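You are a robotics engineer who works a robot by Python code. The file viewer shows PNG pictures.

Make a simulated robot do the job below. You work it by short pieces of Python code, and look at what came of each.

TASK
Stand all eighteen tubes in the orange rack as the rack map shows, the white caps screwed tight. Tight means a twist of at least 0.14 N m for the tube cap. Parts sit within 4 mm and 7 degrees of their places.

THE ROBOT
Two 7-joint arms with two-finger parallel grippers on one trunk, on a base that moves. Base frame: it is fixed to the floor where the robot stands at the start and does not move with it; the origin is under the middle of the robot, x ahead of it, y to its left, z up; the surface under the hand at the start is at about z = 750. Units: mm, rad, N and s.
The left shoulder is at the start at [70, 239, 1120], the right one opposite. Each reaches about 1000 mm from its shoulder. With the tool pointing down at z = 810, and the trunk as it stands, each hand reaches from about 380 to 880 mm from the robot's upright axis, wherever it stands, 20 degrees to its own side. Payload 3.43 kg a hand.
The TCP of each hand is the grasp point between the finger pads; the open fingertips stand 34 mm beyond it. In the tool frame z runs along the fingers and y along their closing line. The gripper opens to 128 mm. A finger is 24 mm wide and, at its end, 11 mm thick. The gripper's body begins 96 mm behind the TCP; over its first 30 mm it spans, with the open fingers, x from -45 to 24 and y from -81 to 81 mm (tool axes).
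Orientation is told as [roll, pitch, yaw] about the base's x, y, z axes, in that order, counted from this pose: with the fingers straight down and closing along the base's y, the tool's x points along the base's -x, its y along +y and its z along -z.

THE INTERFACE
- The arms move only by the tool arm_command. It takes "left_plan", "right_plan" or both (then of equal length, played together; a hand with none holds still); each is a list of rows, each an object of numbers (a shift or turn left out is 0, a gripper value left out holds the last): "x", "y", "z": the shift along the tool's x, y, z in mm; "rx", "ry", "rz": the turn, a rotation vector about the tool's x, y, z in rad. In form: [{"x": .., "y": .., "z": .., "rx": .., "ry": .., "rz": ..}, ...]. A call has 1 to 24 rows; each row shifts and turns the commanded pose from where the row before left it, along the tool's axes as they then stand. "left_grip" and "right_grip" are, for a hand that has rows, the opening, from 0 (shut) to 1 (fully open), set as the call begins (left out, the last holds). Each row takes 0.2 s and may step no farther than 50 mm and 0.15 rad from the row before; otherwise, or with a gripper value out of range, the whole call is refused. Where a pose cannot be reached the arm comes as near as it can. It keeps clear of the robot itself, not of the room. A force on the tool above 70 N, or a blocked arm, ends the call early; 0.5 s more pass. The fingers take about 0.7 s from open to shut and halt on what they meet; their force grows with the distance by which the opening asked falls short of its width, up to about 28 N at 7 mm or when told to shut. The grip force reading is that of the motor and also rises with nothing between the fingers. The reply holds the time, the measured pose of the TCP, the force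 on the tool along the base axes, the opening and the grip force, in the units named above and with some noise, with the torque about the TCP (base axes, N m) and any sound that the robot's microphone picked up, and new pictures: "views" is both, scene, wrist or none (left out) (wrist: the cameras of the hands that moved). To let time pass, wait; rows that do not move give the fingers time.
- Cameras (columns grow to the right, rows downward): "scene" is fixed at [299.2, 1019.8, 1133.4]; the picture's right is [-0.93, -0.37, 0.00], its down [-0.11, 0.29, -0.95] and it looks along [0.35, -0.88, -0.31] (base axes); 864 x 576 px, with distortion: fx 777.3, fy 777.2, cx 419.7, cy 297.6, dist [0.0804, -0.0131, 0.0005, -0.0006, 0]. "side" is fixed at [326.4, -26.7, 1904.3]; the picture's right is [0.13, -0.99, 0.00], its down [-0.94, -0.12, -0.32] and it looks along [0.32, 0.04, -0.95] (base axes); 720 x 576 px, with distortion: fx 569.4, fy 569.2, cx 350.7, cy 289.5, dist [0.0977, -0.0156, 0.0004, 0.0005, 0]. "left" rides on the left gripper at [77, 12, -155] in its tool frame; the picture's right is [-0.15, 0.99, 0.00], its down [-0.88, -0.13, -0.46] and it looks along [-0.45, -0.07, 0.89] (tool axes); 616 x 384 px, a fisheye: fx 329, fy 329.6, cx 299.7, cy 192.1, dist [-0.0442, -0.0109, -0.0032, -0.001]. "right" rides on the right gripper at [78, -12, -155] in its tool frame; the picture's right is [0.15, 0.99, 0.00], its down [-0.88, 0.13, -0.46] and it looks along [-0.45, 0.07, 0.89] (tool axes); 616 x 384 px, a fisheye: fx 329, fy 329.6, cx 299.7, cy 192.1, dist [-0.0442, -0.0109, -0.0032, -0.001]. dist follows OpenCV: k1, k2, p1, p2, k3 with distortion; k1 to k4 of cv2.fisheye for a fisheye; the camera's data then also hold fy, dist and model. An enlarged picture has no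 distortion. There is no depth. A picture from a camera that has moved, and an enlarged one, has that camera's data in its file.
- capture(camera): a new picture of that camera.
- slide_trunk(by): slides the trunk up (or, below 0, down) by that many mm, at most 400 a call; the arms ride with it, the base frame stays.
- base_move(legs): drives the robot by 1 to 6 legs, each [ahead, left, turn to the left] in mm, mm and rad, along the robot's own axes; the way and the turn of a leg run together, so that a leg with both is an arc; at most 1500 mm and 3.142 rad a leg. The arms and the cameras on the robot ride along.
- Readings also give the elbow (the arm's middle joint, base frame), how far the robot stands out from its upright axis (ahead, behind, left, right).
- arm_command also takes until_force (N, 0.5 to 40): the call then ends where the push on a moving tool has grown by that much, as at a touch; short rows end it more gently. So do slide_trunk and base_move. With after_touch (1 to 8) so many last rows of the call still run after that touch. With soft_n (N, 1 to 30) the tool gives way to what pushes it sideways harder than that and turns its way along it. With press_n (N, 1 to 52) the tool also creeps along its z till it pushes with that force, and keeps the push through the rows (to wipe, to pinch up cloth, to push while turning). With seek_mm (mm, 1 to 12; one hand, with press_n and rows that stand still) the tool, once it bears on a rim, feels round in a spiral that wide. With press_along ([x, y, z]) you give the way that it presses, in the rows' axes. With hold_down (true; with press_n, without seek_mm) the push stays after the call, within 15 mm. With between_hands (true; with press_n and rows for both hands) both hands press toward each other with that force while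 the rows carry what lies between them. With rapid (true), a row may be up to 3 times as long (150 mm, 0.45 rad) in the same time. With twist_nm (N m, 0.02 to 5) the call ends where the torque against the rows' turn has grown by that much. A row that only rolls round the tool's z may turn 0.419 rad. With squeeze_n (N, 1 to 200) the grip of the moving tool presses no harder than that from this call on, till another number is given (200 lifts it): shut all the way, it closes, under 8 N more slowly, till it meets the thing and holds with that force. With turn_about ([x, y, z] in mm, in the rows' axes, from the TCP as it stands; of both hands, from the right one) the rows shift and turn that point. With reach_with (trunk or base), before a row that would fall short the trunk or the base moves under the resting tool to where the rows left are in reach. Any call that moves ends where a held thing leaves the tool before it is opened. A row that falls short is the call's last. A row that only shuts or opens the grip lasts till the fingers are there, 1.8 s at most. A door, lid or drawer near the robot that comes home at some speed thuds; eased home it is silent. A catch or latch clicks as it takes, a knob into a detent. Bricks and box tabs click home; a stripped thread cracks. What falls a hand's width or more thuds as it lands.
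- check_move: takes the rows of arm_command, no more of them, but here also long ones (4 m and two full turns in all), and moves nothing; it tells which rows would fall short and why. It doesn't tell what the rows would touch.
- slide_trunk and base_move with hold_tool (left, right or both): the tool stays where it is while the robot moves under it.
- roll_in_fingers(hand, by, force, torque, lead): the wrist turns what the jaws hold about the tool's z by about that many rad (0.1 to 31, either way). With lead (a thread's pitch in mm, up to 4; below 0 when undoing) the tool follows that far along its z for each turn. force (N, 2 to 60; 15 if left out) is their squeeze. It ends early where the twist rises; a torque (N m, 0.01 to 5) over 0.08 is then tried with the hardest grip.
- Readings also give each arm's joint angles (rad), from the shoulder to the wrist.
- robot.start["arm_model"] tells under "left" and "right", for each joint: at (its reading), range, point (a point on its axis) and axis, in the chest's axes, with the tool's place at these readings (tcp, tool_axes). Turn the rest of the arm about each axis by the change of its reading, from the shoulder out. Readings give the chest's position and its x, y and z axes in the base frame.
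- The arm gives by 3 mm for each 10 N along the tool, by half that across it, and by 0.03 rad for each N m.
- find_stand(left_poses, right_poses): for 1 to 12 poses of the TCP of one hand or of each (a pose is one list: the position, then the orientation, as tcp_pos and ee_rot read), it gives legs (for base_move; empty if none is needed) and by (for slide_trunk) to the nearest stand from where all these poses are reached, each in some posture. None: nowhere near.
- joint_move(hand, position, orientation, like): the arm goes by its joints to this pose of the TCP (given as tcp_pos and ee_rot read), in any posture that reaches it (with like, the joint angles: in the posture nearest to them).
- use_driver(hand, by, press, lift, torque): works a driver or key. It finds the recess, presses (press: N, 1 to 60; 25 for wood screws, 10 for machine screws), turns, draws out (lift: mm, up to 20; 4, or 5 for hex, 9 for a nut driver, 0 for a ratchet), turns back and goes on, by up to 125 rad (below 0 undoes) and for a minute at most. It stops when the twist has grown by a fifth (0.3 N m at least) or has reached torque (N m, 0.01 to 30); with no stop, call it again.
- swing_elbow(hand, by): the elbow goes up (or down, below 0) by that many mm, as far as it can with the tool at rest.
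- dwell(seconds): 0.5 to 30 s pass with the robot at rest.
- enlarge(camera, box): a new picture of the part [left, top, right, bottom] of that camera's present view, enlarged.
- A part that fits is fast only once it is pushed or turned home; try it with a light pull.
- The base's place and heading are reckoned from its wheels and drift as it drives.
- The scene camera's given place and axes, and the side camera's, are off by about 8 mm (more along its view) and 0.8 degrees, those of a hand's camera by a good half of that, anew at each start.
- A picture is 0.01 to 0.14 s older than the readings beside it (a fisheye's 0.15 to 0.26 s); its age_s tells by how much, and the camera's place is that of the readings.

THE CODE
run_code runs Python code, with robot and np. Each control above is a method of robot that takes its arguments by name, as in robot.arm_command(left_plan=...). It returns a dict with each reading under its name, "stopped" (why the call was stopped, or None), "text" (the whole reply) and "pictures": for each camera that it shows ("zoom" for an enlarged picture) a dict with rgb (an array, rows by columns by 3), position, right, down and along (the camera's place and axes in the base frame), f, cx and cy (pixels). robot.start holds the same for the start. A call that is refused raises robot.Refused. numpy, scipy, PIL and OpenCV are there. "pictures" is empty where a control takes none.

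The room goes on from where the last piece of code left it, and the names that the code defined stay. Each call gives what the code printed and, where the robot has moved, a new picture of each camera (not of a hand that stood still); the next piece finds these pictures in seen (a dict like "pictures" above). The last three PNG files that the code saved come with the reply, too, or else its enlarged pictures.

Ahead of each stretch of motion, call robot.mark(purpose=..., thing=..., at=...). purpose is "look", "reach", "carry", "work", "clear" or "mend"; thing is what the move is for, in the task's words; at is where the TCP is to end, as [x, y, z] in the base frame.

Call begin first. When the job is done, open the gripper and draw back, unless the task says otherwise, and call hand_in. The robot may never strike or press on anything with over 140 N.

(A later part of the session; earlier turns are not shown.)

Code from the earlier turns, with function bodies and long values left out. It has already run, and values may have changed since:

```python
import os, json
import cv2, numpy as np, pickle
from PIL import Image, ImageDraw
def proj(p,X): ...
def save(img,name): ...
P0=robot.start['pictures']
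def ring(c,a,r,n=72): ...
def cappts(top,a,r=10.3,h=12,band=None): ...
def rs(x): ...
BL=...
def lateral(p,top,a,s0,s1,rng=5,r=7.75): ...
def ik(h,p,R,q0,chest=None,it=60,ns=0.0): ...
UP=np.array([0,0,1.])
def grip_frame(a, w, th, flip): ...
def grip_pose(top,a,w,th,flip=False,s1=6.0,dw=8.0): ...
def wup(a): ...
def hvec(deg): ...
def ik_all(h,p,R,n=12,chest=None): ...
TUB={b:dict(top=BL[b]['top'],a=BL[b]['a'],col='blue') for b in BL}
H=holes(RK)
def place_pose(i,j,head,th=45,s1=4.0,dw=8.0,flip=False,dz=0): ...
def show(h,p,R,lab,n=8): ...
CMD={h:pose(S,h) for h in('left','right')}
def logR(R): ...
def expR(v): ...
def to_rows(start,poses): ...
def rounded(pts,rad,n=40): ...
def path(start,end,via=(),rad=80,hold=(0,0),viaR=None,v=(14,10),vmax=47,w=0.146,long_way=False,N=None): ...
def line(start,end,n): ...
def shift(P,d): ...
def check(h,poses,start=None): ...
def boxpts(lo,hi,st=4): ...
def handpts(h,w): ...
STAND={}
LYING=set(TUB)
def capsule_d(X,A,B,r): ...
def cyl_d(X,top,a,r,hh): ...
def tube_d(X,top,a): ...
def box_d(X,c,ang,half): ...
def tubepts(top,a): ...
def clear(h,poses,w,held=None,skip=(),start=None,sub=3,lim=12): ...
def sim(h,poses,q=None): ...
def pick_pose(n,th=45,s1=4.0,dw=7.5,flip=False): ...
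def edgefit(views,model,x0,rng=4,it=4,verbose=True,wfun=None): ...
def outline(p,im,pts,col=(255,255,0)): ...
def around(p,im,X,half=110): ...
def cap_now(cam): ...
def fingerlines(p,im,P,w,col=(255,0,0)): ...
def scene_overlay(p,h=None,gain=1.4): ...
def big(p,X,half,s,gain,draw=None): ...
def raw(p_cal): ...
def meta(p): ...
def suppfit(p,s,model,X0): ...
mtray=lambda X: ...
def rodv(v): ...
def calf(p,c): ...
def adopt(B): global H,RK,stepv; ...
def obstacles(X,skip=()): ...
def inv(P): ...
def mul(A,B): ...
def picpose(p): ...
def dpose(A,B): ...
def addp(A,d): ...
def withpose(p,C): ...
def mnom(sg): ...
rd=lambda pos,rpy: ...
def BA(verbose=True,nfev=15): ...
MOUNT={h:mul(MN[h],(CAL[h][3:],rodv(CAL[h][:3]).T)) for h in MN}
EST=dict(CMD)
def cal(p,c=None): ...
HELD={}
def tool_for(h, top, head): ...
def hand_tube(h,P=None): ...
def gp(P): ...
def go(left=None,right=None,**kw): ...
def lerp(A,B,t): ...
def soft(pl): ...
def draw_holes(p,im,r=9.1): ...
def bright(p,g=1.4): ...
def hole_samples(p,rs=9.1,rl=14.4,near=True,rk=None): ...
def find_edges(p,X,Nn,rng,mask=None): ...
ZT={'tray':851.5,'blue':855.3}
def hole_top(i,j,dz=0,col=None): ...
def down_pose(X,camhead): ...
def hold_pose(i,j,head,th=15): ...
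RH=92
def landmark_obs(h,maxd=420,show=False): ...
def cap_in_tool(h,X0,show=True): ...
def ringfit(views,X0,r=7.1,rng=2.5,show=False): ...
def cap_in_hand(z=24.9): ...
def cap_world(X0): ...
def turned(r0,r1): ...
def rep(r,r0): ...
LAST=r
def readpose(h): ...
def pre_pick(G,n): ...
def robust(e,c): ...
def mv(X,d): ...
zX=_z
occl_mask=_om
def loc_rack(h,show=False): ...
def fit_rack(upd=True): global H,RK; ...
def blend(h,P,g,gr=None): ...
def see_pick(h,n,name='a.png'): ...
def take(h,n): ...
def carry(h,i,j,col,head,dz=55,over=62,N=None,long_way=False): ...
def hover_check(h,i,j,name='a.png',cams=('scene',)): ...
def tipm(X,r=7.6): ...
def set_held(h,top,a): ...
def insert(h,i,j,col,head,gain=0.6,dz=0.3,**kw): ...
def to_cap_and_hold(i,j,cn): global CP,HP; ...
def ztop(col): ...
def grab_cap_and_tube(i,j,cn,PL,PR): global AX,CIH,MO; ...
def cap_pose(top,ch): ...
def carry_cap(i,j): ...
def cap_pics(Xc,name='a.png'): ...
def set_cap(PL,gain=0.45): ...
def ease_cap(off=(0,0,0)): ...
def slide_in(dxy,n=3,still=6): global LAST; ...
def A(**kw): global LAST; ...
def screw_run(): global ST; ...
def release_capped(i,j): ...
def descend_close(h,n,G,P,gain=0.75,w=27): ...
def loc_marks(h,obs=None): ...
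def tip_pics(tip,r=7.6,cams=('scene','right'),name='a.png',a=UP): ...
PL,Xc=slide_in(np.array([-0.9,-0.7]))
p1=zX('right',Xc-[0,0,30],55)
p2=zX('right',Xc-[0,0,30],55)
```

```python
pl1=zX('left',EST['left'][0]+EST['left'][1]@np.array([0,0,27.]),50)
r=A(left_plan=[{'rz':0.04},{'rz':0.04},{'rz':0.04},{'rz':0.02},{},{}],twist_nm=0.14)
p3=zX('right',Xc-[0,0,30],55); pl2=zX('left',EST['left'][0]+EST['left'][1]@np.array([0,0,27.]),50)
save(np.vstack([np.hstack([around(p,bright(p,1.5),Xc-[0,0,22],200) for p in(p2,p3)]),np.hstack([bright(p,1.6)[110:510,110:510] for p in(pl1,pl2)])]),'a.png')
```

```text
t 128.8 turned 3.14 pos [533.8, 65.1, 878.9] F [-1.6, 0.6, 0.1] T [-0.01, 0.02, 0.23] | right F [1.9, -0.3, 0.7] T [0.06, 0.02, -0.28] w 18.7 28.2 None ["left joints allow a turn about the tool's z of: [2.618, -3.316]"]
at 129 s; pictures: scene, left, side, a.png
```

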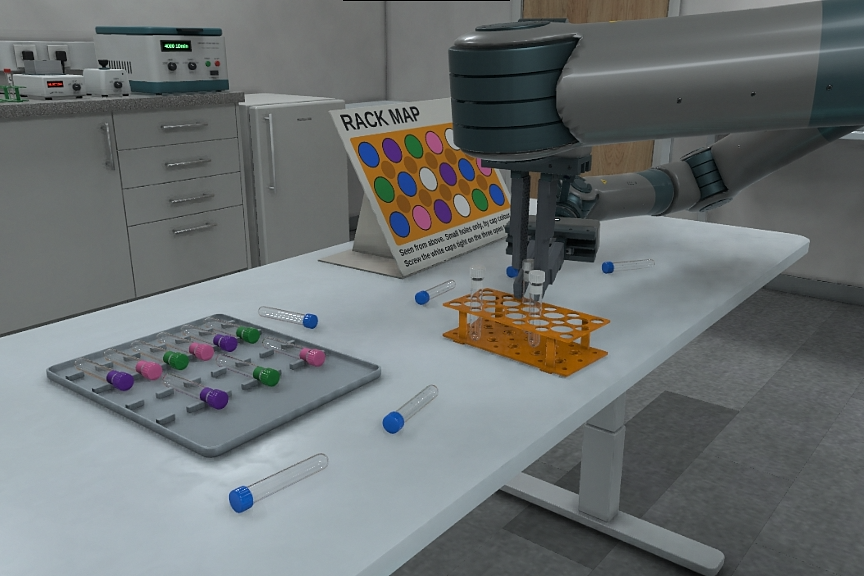

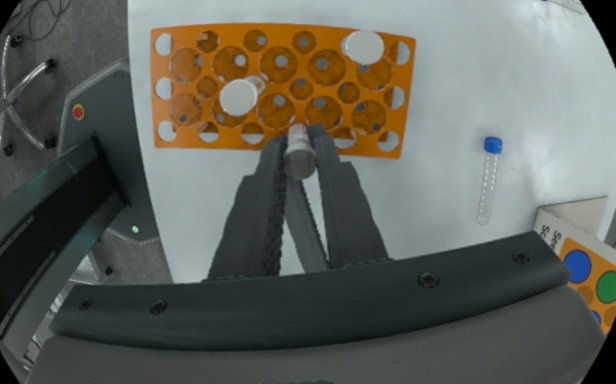

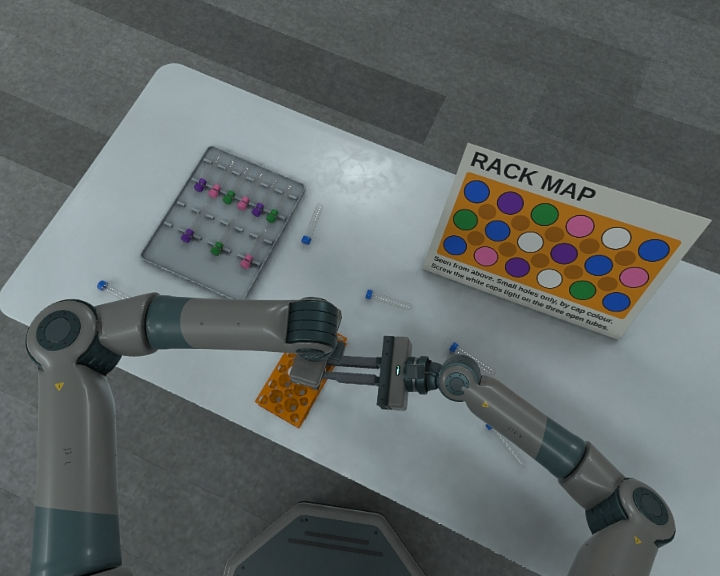

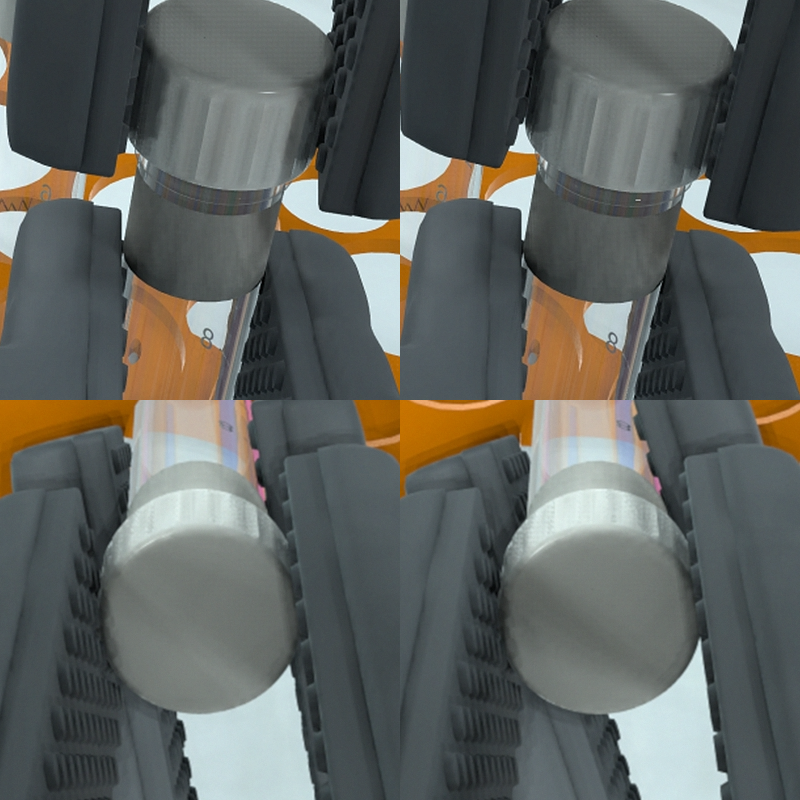

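```python
release_capped(3,2)
ZT.update(white=854.6,tray=853.8,blue=855.3)
CMD['right']=addp(CMD['right'],0.3*dpose(loc_rack('right'),CMD['right']))
def handpts(h,w):
    L=[]
    for s in(-1,1):
        for z0,z1,t,st in((-8,34,11.5,2.5),(-96,-8,19,6)):
            b=boxpts([-12,w/2,z0],[12,w/2+t,z1],st); b[:,1]*=s; L.append(b)
    L.append(boxpts([-45,-81,-160],[24,81,-96],12)); L.append(boxpts([-50,-50,-290],[50,50,-160],20)); y=12 if h=='left' else -12
    L.append(boxpts([57,y-20,-185],[102,y+20,-140],10)); return np.vstack(L)
def tube_d(X,top,a): return np.minimum(cyl_d(X,top,a,10.0,12.0),capsule_d(X,top-8*a,top-93*a,7.8))
PK={}
def plan_pick(h,n,th=45,flip=False,s1=4.0,side=0.0):
    G=pick_pose(n,th,s1,7.6 if n[0]=='t' else 8.0,flip); G=shift(G,side*np.cross(UP,-TUB[n]['a'])); PK[h]=(n,G); return G,pre_pick(G,n)
def out_and_pick(h,PRE,n,out,hold=20,long_way=False,N=None,viaR=None,up=75):
    g0=gp(CMD[h]); a=TUB[n]['a']*[1,1,0]
    return soft(path(CMD[h],PRE,via=[g0+out,gp(PRE)+35*a+up*UP],rad=[(np.linalg.norm(out)-22,90),(90,65)],hold=(hold,20),v=(10,3),long_way=long_way,N=N,viaR=viaR))
G,PRE=plan_pick('left','t13'); pl=out_and_pick('left',PRE,'t13',75*UP)
Gr,PREr=plan_pick('right','b6'); pr=out_and_pick('right',PREr,'b6',-85*hvec(RH)+25*UP,hold=30)
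clear('left',pl,27); clear('right',pr,34,lim=20); sim('left',pl); sim('right',pr); print(check('left',pl+[G]),check('right',pr[::2]+[Gr]))
print(np.array([np.r_[gp(P),P[1][:,2]*100,P[1][:,0]*100] for P in pr]).round(0))
```

```text
left t=129.4 n=1 err [-0.3   2.28  1.47] deg [-0.36 -0.1  -0.44] F [0.0, -0.5, -0.4] w 26.8 g 0.0
["left joints allow a turn about the tool's z of: [2.618, -3.316]"]
right t=130.2 n=1 err [-0.05 -0.33  1.19] deg [ 0.06  0.05 -0.59] F [-0.2, -0.5, 0.4] w 34.6 g 0.1
["right joints allow a turn about the tool's z of: [5.934, -1.92]"]
rack shift ('side',) [-0.66 -0.53] deg -0.01 n 234 med 0.20
loc left [-0.07 -1.18  0.19] [-0.03  0.   -0.1 ] n 340 med 0.10 | read [0. 0. 0.] [0. 0. 0.]
loc right [ 0.31 -0.73  0.02] [-0.01  0.09 -0.53] n 124 med 0.09 | read [ 0.77 -1.09 -0.2 ] [-0.01  0.08 -0.55]
clearance (16 rows): [(('hand', (3, 2)), (2.8, 1))]
clearance (19 rows): [(('hand', 'rack'), (5.8, 1)), (('hand', (3, 2)), (8.4, 1)), (('hand', 'b6'), (14.8, 19))]
sim end q [ 1.16  1.01 -1.37  1.74  0.92 -0.79  0.61] margin (0.36, 0) err 0.0
sim end q [ 1.68  0.44 -2.15  1.64 -1.23  1.75  0.33] margin (0.2, 15) err 0.0
every row is in reach every row is in reach
[[ 534.   48.  821.   -3.   97.  -26.   -1.   26.   97.]
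 [ 534.   17.  829.   -2.   94.  -34.    3.   34.   94.]
 [ 534.   -8.  835.   -1.   89.  -45.    9.   45.   89.]
 [ 533.  -31.  839.   -1.   83.  -56.   15.   56.   82.]
 [ 532.  -51.  842.   -1.   75.  -67.   21.   65.   73.]
 [ 531.  -70.  845.   -3.   65.  -76.   27.   73.   62.]
 [ 529.  -89.  847.   -5.   55.  -83.   33.   80.   51.]
 [ 527. -107.  849.   -8.   44.  -89.   38.   84.   39.]
 [ 526. -125.  851.  -11.   33.  -94.   42.   87.   25.]
 [ 524. -143.  853.  -15.   21.  -97.   46.   88.   12.]
 [ 522. -161.  855.  -20.    9.  -98.   49.   87.   -2.]
 [ 520. -179.  855.  -25.   -3.  -97.   52.   84.  -16.]
 [ 517. -199.  854.  -30.  -15.  -94.   53.   79.  -29.]
 [ 513. -219.  849.  -36.  -25.  -90.   54.   73.  -42.]
 [ 507. -238.  838.  -41.  -35.  -84.   54.   65.  -54.]
 [ 499. -256.  819.  -47.  -44.  -76.   53.   55.  -64.]
 [ 492. -264.  797.  -49.  -48.  -73.   52.   51.  -69.]
 [ 489. -267.  790.  -49.  -48.  -73.   52.   51.  -69.]
 [ 489. -268.  788.  -49.  -48.  -73.   52.   51.  -69.]]
at 130 s; pictures: scene, right, left, side, 616_zoom.png, 618_zoom.png, 620_zoom.png
```

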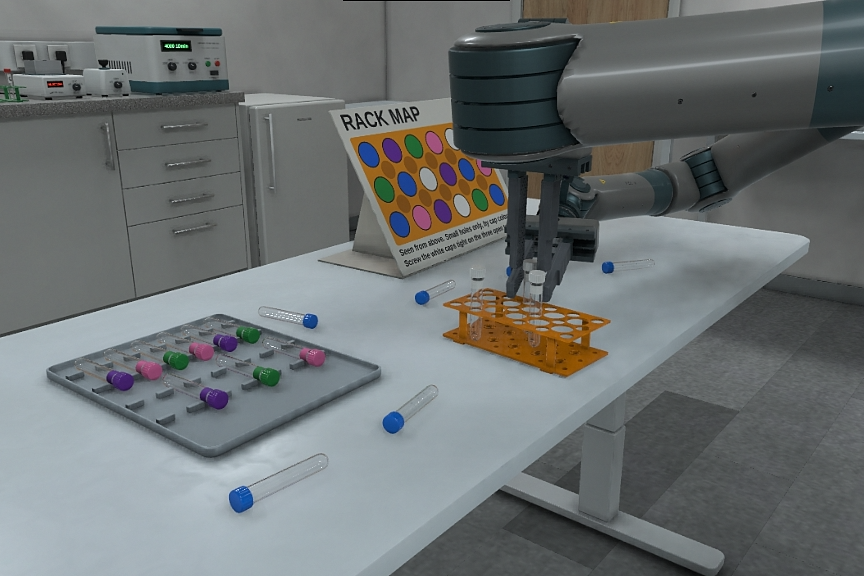

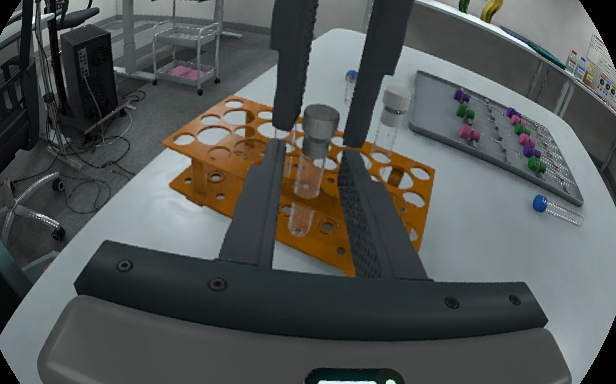

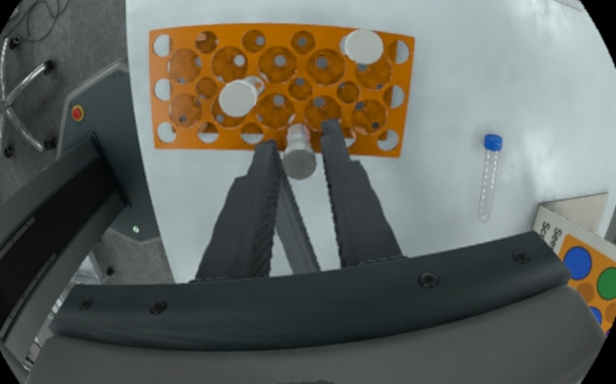

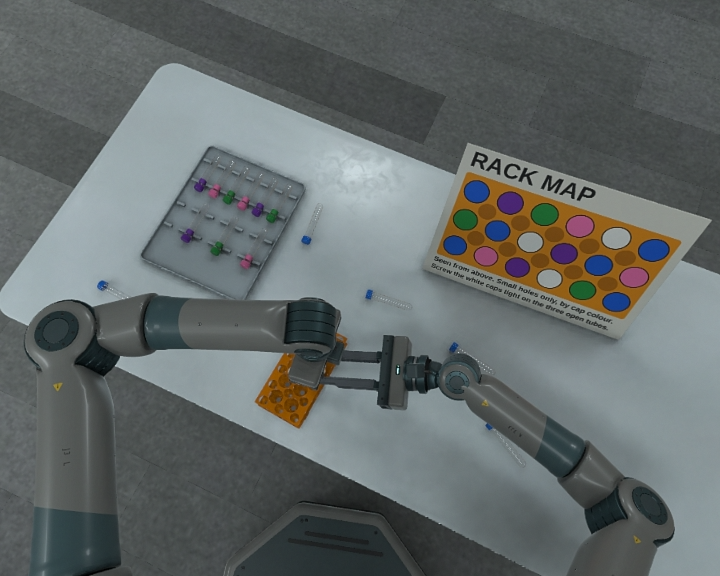

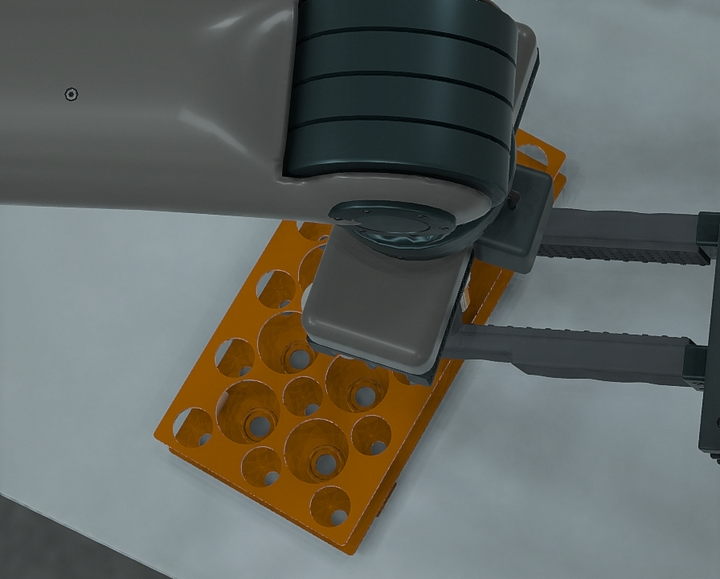

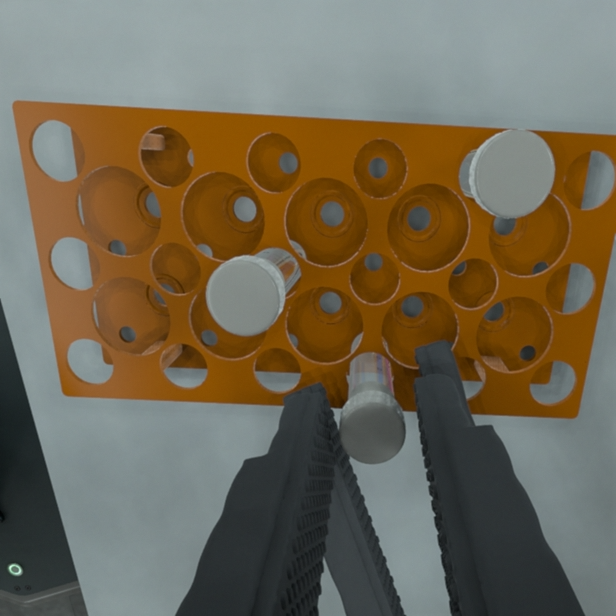

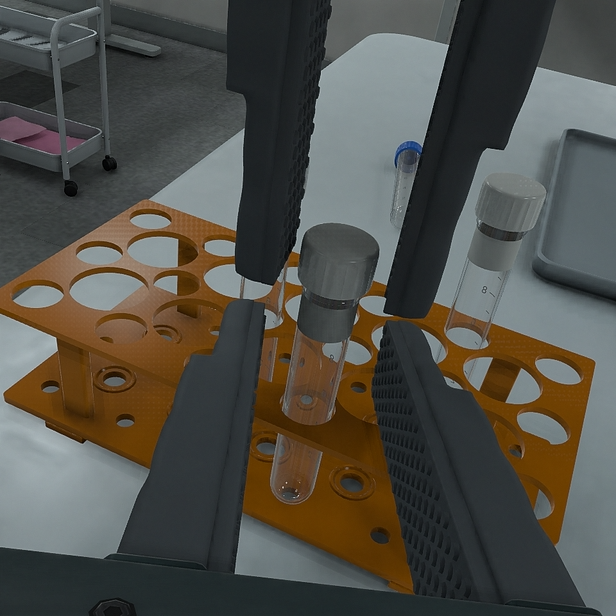

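```python
robot.mark(purpose='reach',thing='green tube (left hand) and blue tube (right hand)',at=G[0].tolist())
r=go(left=pl,right=[CMD['right']]*2+pr,lg=28,rg=32); print(r['right_joint angles'],r['right_elbow'])
fit_rack()
def refit_lying(n):
    """the tube as the fixed cameras see it now: has it moved?"""
    t=TUB[n]; p=zX('side',t['top']-40*t['a'],50); return [np.round(lateral(p,t['top'],t['a'],s,s+14,rng=3)[:2],1).tolist() for s in(30,52,78)]
EST['left']=loc_marks('left'); EST['right']=loc_marks('right')
see_pick('left','t13','a.png'); see_pick('right','b6','b.png')
save(np.hstack([np.array(Image.open(f)) for f in('a.png','b.png')]),'c.png'); os.remove('a.png'); os.remove('b.png')
```

```text
left t=135.4 n=21 err [ 2.3  -1.19  3.79] deg [ 0.27 -0.24 -0.28] F [0.5, 0.4, 0.6] w 28.0 g 0.0
right t=135.4 n=21 err [-1.63  0.59  2.16] deg [ 0.08 -0.2  -0.36] F [-0.5, 0.3, -0.8] w 31.4 g 0.1
["left joints allow a turn about the tool's z of: [4.538, -4.014]", "right joints allow a turn about the tool's z of: [2.793, -3.316]"]
[1.67, 0.457, -2.108, 1.665, -1.246, 1.775, 0.363] [465.9, -404.4, 1142.8]
rack shift ('side',) [-0.18 -0.14] deg 0.03 n 652 med 0.20
marks left 6 [0.94 0.35 3.38] [ 0.29 -0.2  -0.17] max res 0.6 | read [ 1.28 -1.42  3.03] [ 0.28 -0.19 -0.18]
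marks right 1 [-1.46 -0.57  1.48] [ 0.02 -0.19 -0.43] max res 0.3 | read [-1.19 -0.23  0.75] [ 0.02 -0.19 -0.43]
tube top in tool [19.2  -0.83 52.01]
tube top in tool [17.74  0.67 50.12]
at 135 s; pictures: scene, right, left, side, c.png
```

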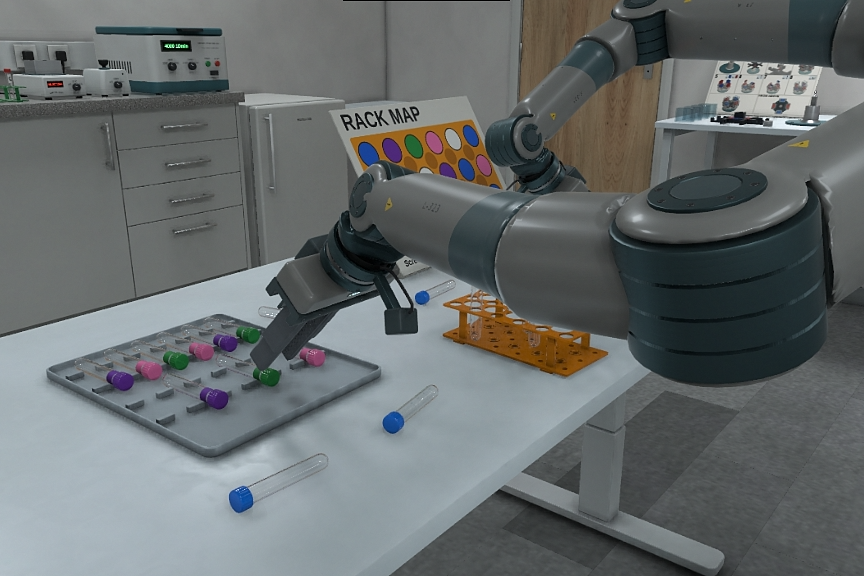

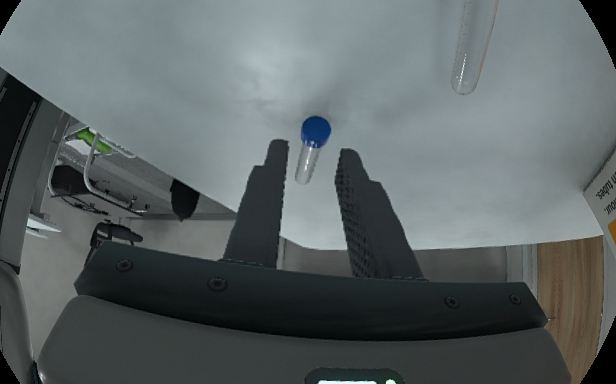

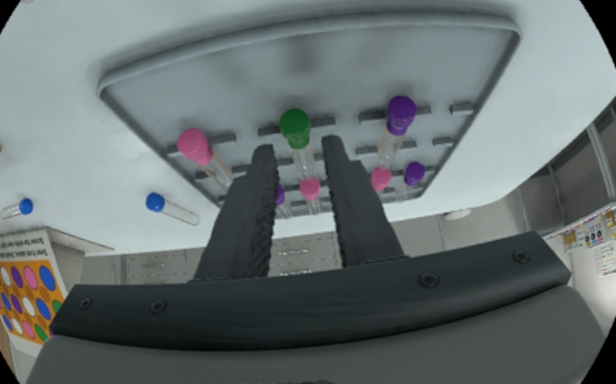

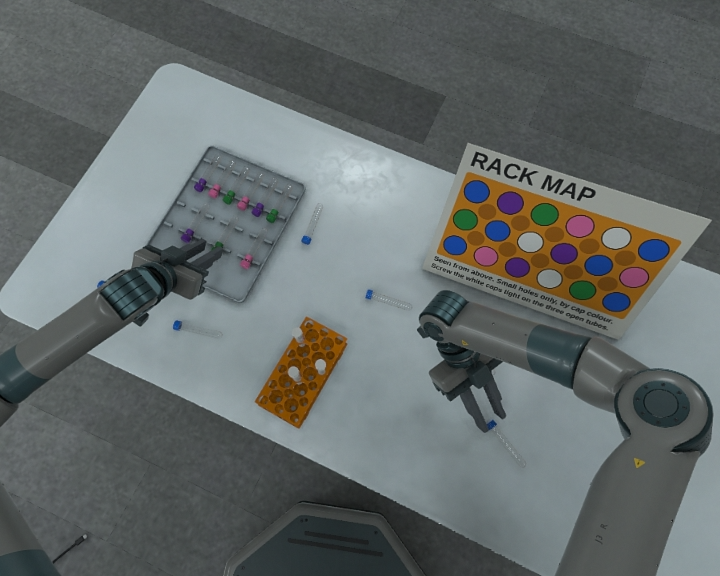

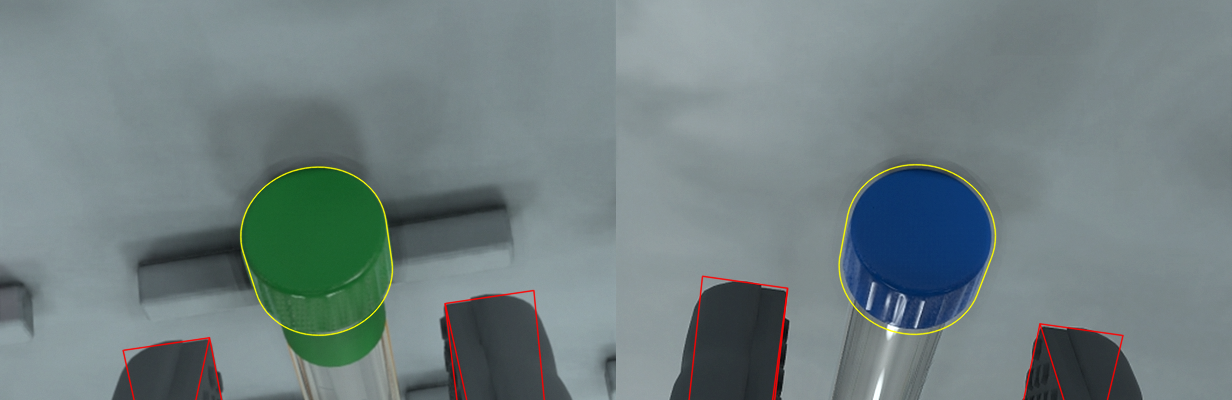

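```python
ZT.update(white=854.6,tray=854.6,blue=854.6)
for n in BL: TUB[n]['top']=BL[n]['c']+5.75*TUB[n]['a']
def landmark_obs(h,maxd=420,show=False):
    base=cal(dict(P0[h],cam=h)); Hh,W=P0[h]['rgb'].shape[:2]; obs=[]; items=[]
    for n in LYING:
        t=TUB[n]
        if n[0]=='b': items.append((n,t['top'],(lambda a:lambda X:cappts(X,a,9.75,11.5))(t['a']),None))
        else: items.append((n,t['top'],(lambda a:lambda X:cappts(X,a,9.73,13.4))(t['a']),t['a']))
    for n,X0,m,a in items:
        v=X0-base['position']; dist=np.linalg.norm(v)
        if dist>maxd or v@base['along']/dist<0.68: continue
        uv=proj(base,X0)[0]
        if not(15<uv[0]<W-15 and 15<uv[1]<260): continue
        p=zX(h,X0,50); mask=occl_mask(p,grow=9); Q=proj(p,m(X0)); own=PK.get(h,[0])[0]==n
        if Q.min()<5 or Q.max()>610 or mask[Q[:,1].astype(int),Q[:,0].astype(int)].mean()>(0.5 if own else 0.12): continue
        dn=None if a is None else (proj(p,X0-10*a)-proj(p,X0))[0]
        def wf(p,Q,nr):
            w=~mask[np.clip(Q[:,1].astype(int),0,615),np.clip(Q[:,0].astype(int),0,615)]
            return w if dn is None else w&(nr@dn/np.linalg.norm(dn)<0.35)
        X=edgefit([p],m,X0,rng=3,it=5,verbose=False,wfun=wf); obs.append((n,X0,meta(p),proj(p,X)[0]))
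    return obs
def plan_pick(h,n,th=45,flip=False,s1=4.0,side=0.0):
    G=pick_pose(n,th,s1,7.6,flip); G=shift(G,side*np.cross(UP,-TUB[n]['a'])); PK[h]=(n,G); return G,pre_pick(G,n)
def rows_descend(h,gain=0.7):
    blend(h,EST[h],gain,0.6); n,G=PK[h]; pl=soft(line(CMD[h],G,3)); clear(h,pl,LAST[h+'_gripper_width'],lim=4); return pl
def at_grasp(h):
    """locate the hand at its grasp pose; give the closing row"""
    n,G=PK[h]; P=loc_marks(h); e=dpose(P,G); print('at grasp: err world',e[:3],'tool',G[1].T@e[:3]); EST[h]=P
    if np.abs(e[:3]).max()>3: see_pick(h,n); raise RuntimeError('look first')
    big_=np.abs(e[:3]).max()>1.3
    blend(h,P,0.45,0.3); T=G if big_ else CMD[h]; return [T],addp(T,0.3*e)
def closed(h,Pg):
    EST[h]=Pg; n=PK[h][0]; LYING.discard(n); obs=landmark_obs(h)
    if len(obs)>=2: P=loc_marks(h,obs); EST[h]=addp(P,0.2*dpose(Pg,P))
    else: EST[h]=addp(Pg,0.5*dpose(readpose(h),Pg))
    take(h,n); t,a=HELD[h]; P=EST[h]; p=zX(h,P[0]+P[1]@t,50); aw=P[1]@a
    dy=(proj(p,P[0]+P[1]@t+P[1][:,1])-proj(p,P[0]+P[1]@t))[0]; dy/=np.linalg.norm(dy)
    dn=(proj(p,P[0]+P[1]@t-10*aw)-proj(p,P[0]+P[1]@t))[0]; dn/=np.linalg.norm(dn)
    v=t-MOUNT[h][0]; v/=np.linalg.norm(v); e1=np.cross([0,1,0],v); e1/=np.linalg.norm(e1)
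    m=lambda x:cappts(P[0]+P[1]@(t+x[0]*e1+x[1]*np.array([0,1,0])),aw,9.75,11.5)
    x=edgefit([p],m,np.zeros(2),rng=2.5,it=5,verbose=False,wfun=lambda p,Q,nr:(np.abs(nr@dy)<0.8)&(nr@dn<0.2))
    HELD[h]=(t+x[0]*e1,a); print('cap in the wrist picture: across',x,'->',HELD[h][0])
    im=bright(p,1.2); outline(p,im,m(x)); return im[130:500,130:490]
Gr,_=plan_pick('right','b6'); EST['right']=loc_marks('right')
r=go(left=rows_descend('left',0.8),right=rows_descend('right',0.6))
(rl,Pl),(rr,Pr)=at_grasp('left'),at_grasp('right')
r=go(left=rl,right=rr,lg=0,rg=0)
save(np.hstack([closed('left',Pl),closed('right',Pr)]),'a.png')
```

```text
marks right 1 [-0.02  0.02 -0.03] [ 0. -0. -0.] max res 0.3 | read [ 0.27  0.33 -0.74] [ 0. -0. -0.]
clearance (4 rows): [(('hand', 'tray'), (2.0, 4)), (('hand', 't13'), (3.8, 2))]
clearance (4 rows): [(('hand', 'table'), (2.1, 4))]
left t=136.5 n=4 err [-0.08  0.8  -0.96] deg [ 0.43 -0.29 -0.13] F [0.6, 0.3, -0.3] w 28.0 g 0.1
right t=136.5 n=4 err [-1.36  1.15  1.4 ] deg [ 0.08 -0.2  -0.36] F [0.2, -0.6, 0.3] w 31.4 g 0.1
["left joints allow a turn about the tool's z of: [4.538, -4.014]", "right joints allow a turn about the tool's z of: [2.793, -3.316]"]
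marks left 6 [-1.23 -0.31  0.1 ] [ 0.35 -0.25 -0.15] max res 0.6 | read [-0.81 -0.58 -1.8 ] [ 0.36 -0.25 -0.14]
at grasp: err world [-1.23 -0.31  0.1 ] tool [ 0.72 -0.66 -0.82]
marks right 1 [-1.76  0.11  0.5 ] [ 0.01 -0.24 -0.37] max res 0.6 | read [-0.53 -0.55 -0.03] [ 0.01 -0.25 -0.37]
at grasp: err world [-1.76  0.11  0.5 ] tool [-1.2  -1.31  0.45]
left t=137.1 n=1 err [ 0.48  1.24 -1.21] deg [ 0.24 -0.06  0.43] F [1.1, 0.3, 1.0] w 18.9 g 28.3
right t=137.1 n=1 err [-0.86  1.85 -0.1 ] deg [-0.03 -0.15  0.08] F [0.5, -0.8, -0.2] w 18.5 g 27.9
["left joints allow a turn about the tool's z of: [4.538, -4.014]", "right joints allow a turn about the tool's z of: [2.793, -3.316]"]
marks left 4 [ 0.51 -0.06 -1.1 ] [0.09 0.02 0.42] max res 0.5 | read [ 0.56  0.44 -2.34] [0.09 0.03 0.45]
before centring [ 8.62  0.23 25.49] [ 0.71  0.   -0.71]
cap in the wrist picture: across [-0.18 -0.08] -> [ 8.45  0.   25.44]
before centring [ 9.13  0.45 25.64] [ 0.71 -0.   -0.71]
cap in the wrist picture: across [ 0.4  -0.02] -> [ 9.5   0.   25.77]
at 137 s; pictures: scene, right, left, side, a.png
```

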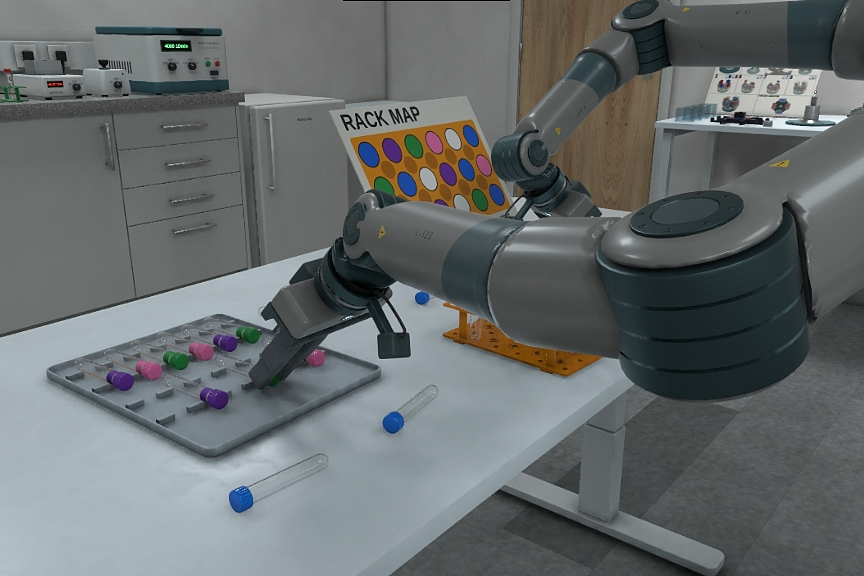

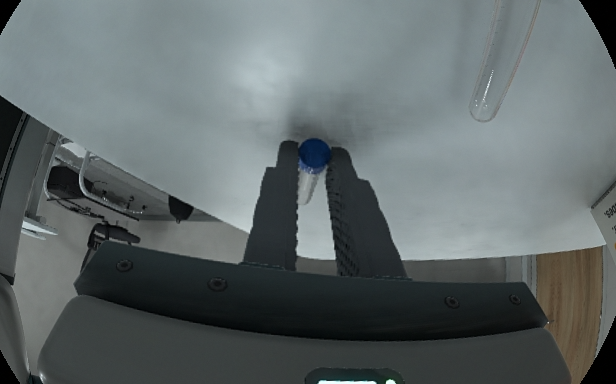

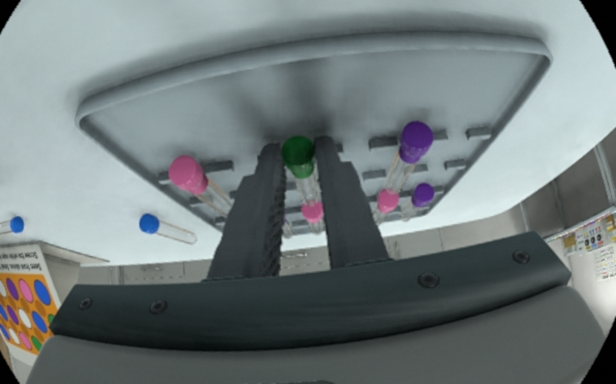

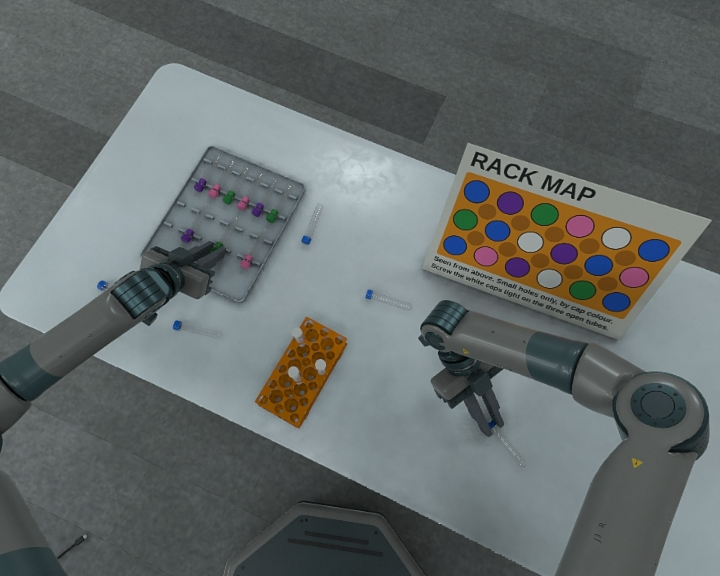

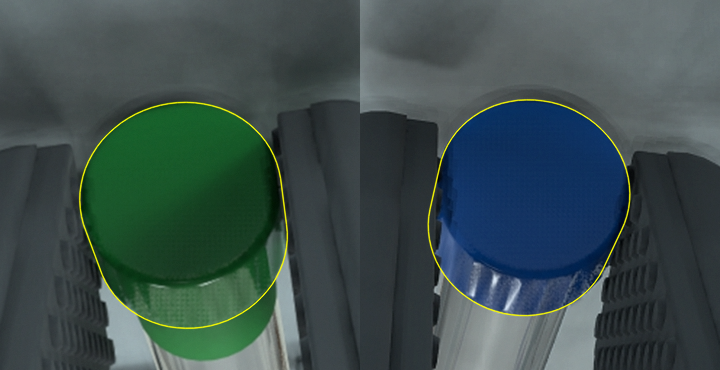

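```python
D2=-155.8; D4=114.2; LEN=100.7
def tubepts(top,a): return np.vstack([ring(top-s*a,a,7.7,10) for s in np.arange(14,94,6.)]+[ring(top-98.4*a,a,5.4,8),[top-LEN*a]])
def carry(h,i,j,head,dz=54,over=78,N=None,long_way=False,viaR=None,lift=170,endhold=0.62):
    HOV=tool_for(h,np.r_[H[i,j,:2],ZT['tray']+dz],head); g0=gp(CMD[h]); g1=gp(HOV); PK[h]=(PK[h][0],i,j,head)
    pl=soft(path(CMD[h],HOV,via=[g0+[0,0,lift],g1+[0,0,over]],rad=[(lift-25,90),(60,over-30)],hold=(22,over*endhold),v=(10,3),N=N,long_way=long_way,viaR=viaR))
    clear(h,pl,19,HELD[h],lim=16,skip=('tray','table')); sim(h,pl); print(check(h,pl if len(pl)<=24 else pl[1::2])); return pl
def tipm(X,r=7.65,a=UP): return np.vstack([ring(X+25*a,a,r)]+[ring(X-a*r*np.sin(t),a,r*np.cos(t)) for t in np.linspace(0,np.pi/2,10)])
def hover(h,cams=('scene','side')):
    n,i,j,head=PK[h]; fit_rack(); P=EST[h]=loc_rack(h); top,a=hand_tube(h); tip=top-(LEN-7.65)*a
    p=zX(h,tip,50); f=P[1]@np.cross([0,1,0],HELD[h][1]); y=P[1][:,1]
    dn=(proj(p,tip-10*a)-proj(p,tip))[0]; dn/=np.linalg.norm(dn); mask=occl_mask(p,grow=1,hands=()); w=LAST[h+'_gripper_width']
    fm=np.zeros((616,616),np.uint8)
    for s in(-1,1):
        b=boxpts([-12,w/2-0.3,-60],[12,w/2+12,34],20); b[:,1]*=s; cv2.fillConvexPoly(fm,cv2.convexHull(proj(p,b@P[1].T+P[0]).astype(np.int32)),1)
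    m=lambda x:tipm(tip+x[0]*f+x[1]*y,a=a)
    x=edgefit([p],m,np.zeros(2),rng=2.2,it=4,verbose=False,wfun=lambda p,Q,nr:(nr@dn>-0.25)&(fm[np.clip(Q[:,1].astype(int),0,615),np.clip(Q[:,0].astype(int),0,615)]==0))
    tip2=tip+x[0]*f+x[1]*y; print('top - hole',(top-H[i,j])[:2],'tip - hole: model',(tip-H[i,j])[:2],'seen',(tip2-H[i,j])[:2],'in-hand shift',x)
    T=[]
    for c in (h,)+tuple(cams):
        q=p if c==h else zX(c,tip,50); s=q['f']/((tip-q['position'])@q['along']); half=int(16*s); q=big(q,tip2,half,150/half,1.3); im=q['rgb']; outline(q,im,tipm(tip2,a=a))
        if c=='side': outline(q,im,cappts(top,a,9.75,11.5),(0,255,0))
        T.append(cv2.resize(im,(300,300)))
    save(np.hstack(T),'hov.png'); HOVM[h]=(top,tip,tip2)
HOVM={}
pl=carry('left',4,2,D2)
robot.mark(purpose='carry',thing='green tube to its hole in the rack',at=(pl[-1][0]-[0,0,54]).tolist())
r=go(left=pl); print(r['left_joint angles']); hover('left')
```

```text
clearance (17 rows): [(('tube', 'rack'), (10.2, 17))]
sim end q [ 1.55  0.34 -1.63  1.16  2.33 -1.75  1.29] margin (0.13, 11) err 0.0
every row is in reach
left t=141.7 n=17 err [-0.03  2.33  0.47] deg [0.03 0.23 0.2 ] F [0.0, 0.9, 0.5] w 18.8 g 27.9
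["left joints allow a turn about the tool's z of: [4.363, -1.92]"]
[1.501, 0.356, -1.529, 1.189, 2.258, -1.785, 1.337]
rack shift ('side',) [-0.07 -0.09] deg 0.07 n 513 med 0.21
loc left [ 0.36  0.05 -0.4 ] [0.05 0.15 0.24] n 160 med 0.10 | read [ 0.65  0.77 -0.3 ] [0.12 0.21 0.24]
top - hole [ 0.33 -0.04] tip - hole: model [0.09 0.04] seen [-0.2  -0.05] in-hand shift [-0.31  0.04]
at 142 s; pictures: scene, left, side, hov.png
```

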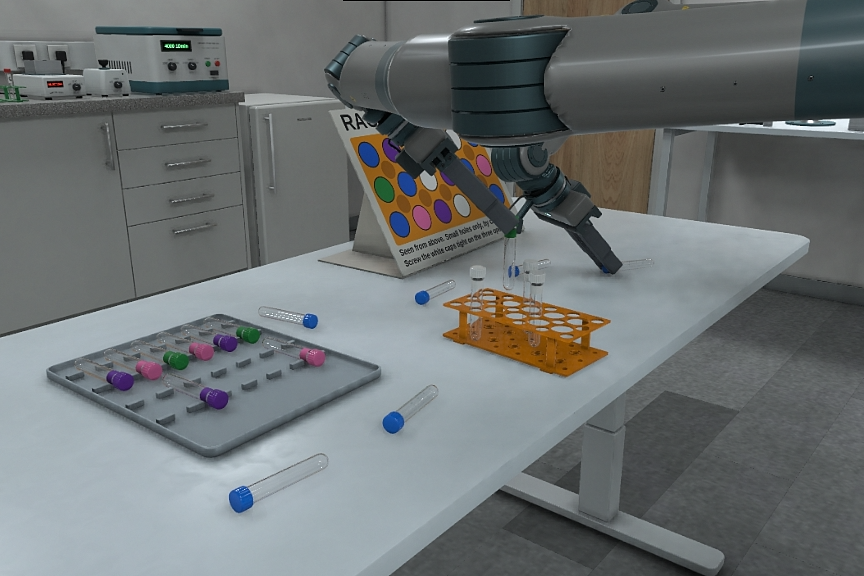

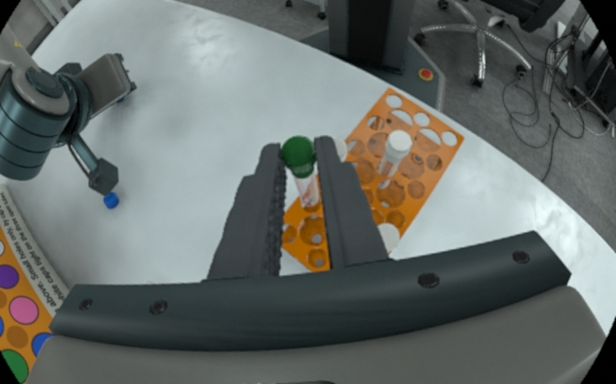

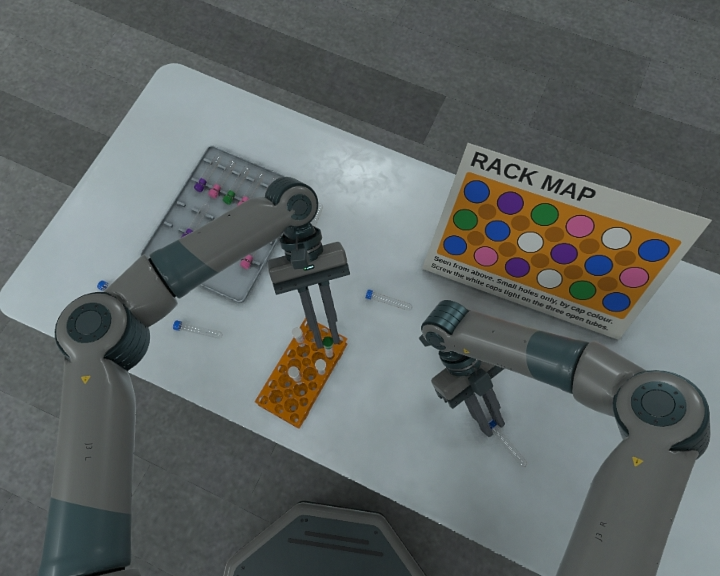

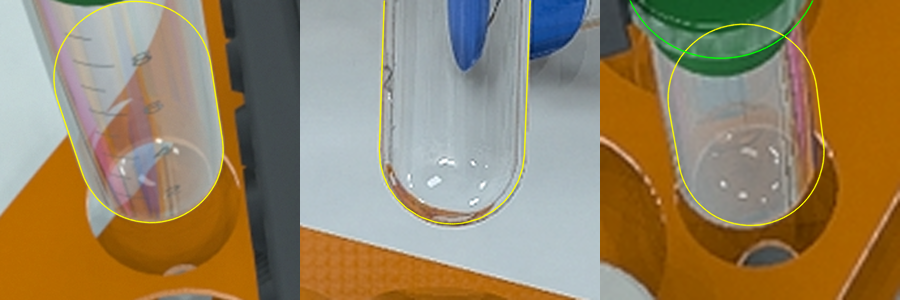

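```python
def rows_insert(h,gain=0.55,dz=0.0,use_tip=0.8,off=(0,0,0)):
    n,i,j,head=PK[h]; top,tip,tip2=HOVM[h]; set_held(h,top,top-(tip+use_tip*(tip2-tip))); blend(h,EST[h],gain,0.4)
    T=tool_for(h,np.r_[H[i,j,:2],ZT['tray']+dz]+off,head); d=CMD[h][0][2]-T[0][2]
    zs=[d-5,d-13]+list(np.linspace(d-13,5,max(2,int(np.ceil((d-18)/15))+1))[1:])+[1.2,0]
    pl=[lerp(shift(CMD[h],[0,0,-5]),shift(T,[0,0,zs[0]]),0.8)]+[shift(T,[0,0,z]) for z in zs[1:]]
    clear(h,pl,26,lim=9,skip=('rack',)); return pl
def seated(h):
    n,i,j,head=PK[h]; fit_rack(); P=EST[h]=loc_rack(h); top,a=hand_tube(h); e=top-np.r_[H[i,j,:2],ZT['tray']]
    print('top - seat',e,'F',LAST[h+'_contact_force'],'T',LAST[h+'_wrist_torque']); blend(h,P,0.3,0.3)
    if e[2]>3 or LAST[h+'_contact_force'][2]>10: raise RuntimeError('not seated?')
def let_go(h):
    n,i,j,head=PK[h]; HELD[h]=None; STAND[i,j]=TUB[n]['col']
def ztop(col): return ZT['tray']
r=go(left=rows_insert('left')); seated('left')
robot.mark(purpose='clear',thing='green tube standing in the rack',at=CMD['left'][0].tolist())
r=go(left=[CMD['left']],lg=28); let_go('left')
def back_out(h,up=25,back=55): return -back*CMD[h][1][:,2]+up*UP
G,PRE=plan_pick('left','t15'); pl=out_and_pick('left',PRE,'t15',back_out('left')); clear('left',pl,28); sim('left',pl); print(check('left',pl+[G]))
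pr=carry('right',0,2,D4)
```

```text
clearance (7 rows): [(('hand', (3, 2)), (5.6, 7))]
left t=143.4 n=7 err [0.46 1.53 1.61] deg [ 0.08 -0.03  0.3 ] F [-0.4, -0.4, 1.1] w 18.8 g 28.2
["left joints allow a turn about the tool's z of: [4.363, -2.094]"]
rack shift ('side',) [-0.05 -0.06] deg 0.09 n 501 med 0.21
loc left [0.48 0.08 0.51] [0.11 0.03 0.21] n 156 med 0.07 | read [ 0.9  -0.34 -0.1 ] [ 0.13 -0.02  0.26]
top - seat [ 0.45 -0.03  0.5 ] F [-0.4, -0.4, 1.1] T [-0.05, 0.03, 0.0]
left t=144.2 n=1 err [0.12 1.91 1.36] deg [0.16 0.2  0.04] F [-0.5, 0.2, -0.1] w 27.7 g 0.1
["left joints allow a turn about the tool's z of: [4.363, -2.094]"]
clearance (16 rows): [(('hand', (4, 2)), (3.9, 1)), (('hand', (3, 2)), (8.8, 1))]
sim end q [ 1.4   0.94 -1.72  1.87  0.75 -0.79  1.  ] margin (0.23, 0) err 0.0
every row is in reach
clearance (18 rows): [(('tube', 'rack'), (10.2, 18))]
sim end q [ 1.51  0.48 -1.59  2.   -1.2   0.87 -0.64] margin (0.25, 0) err 0.0
every row is in reach
at 144 s; pictures: scene, left, side, 684_zoom.png, 685_zoom.png
```

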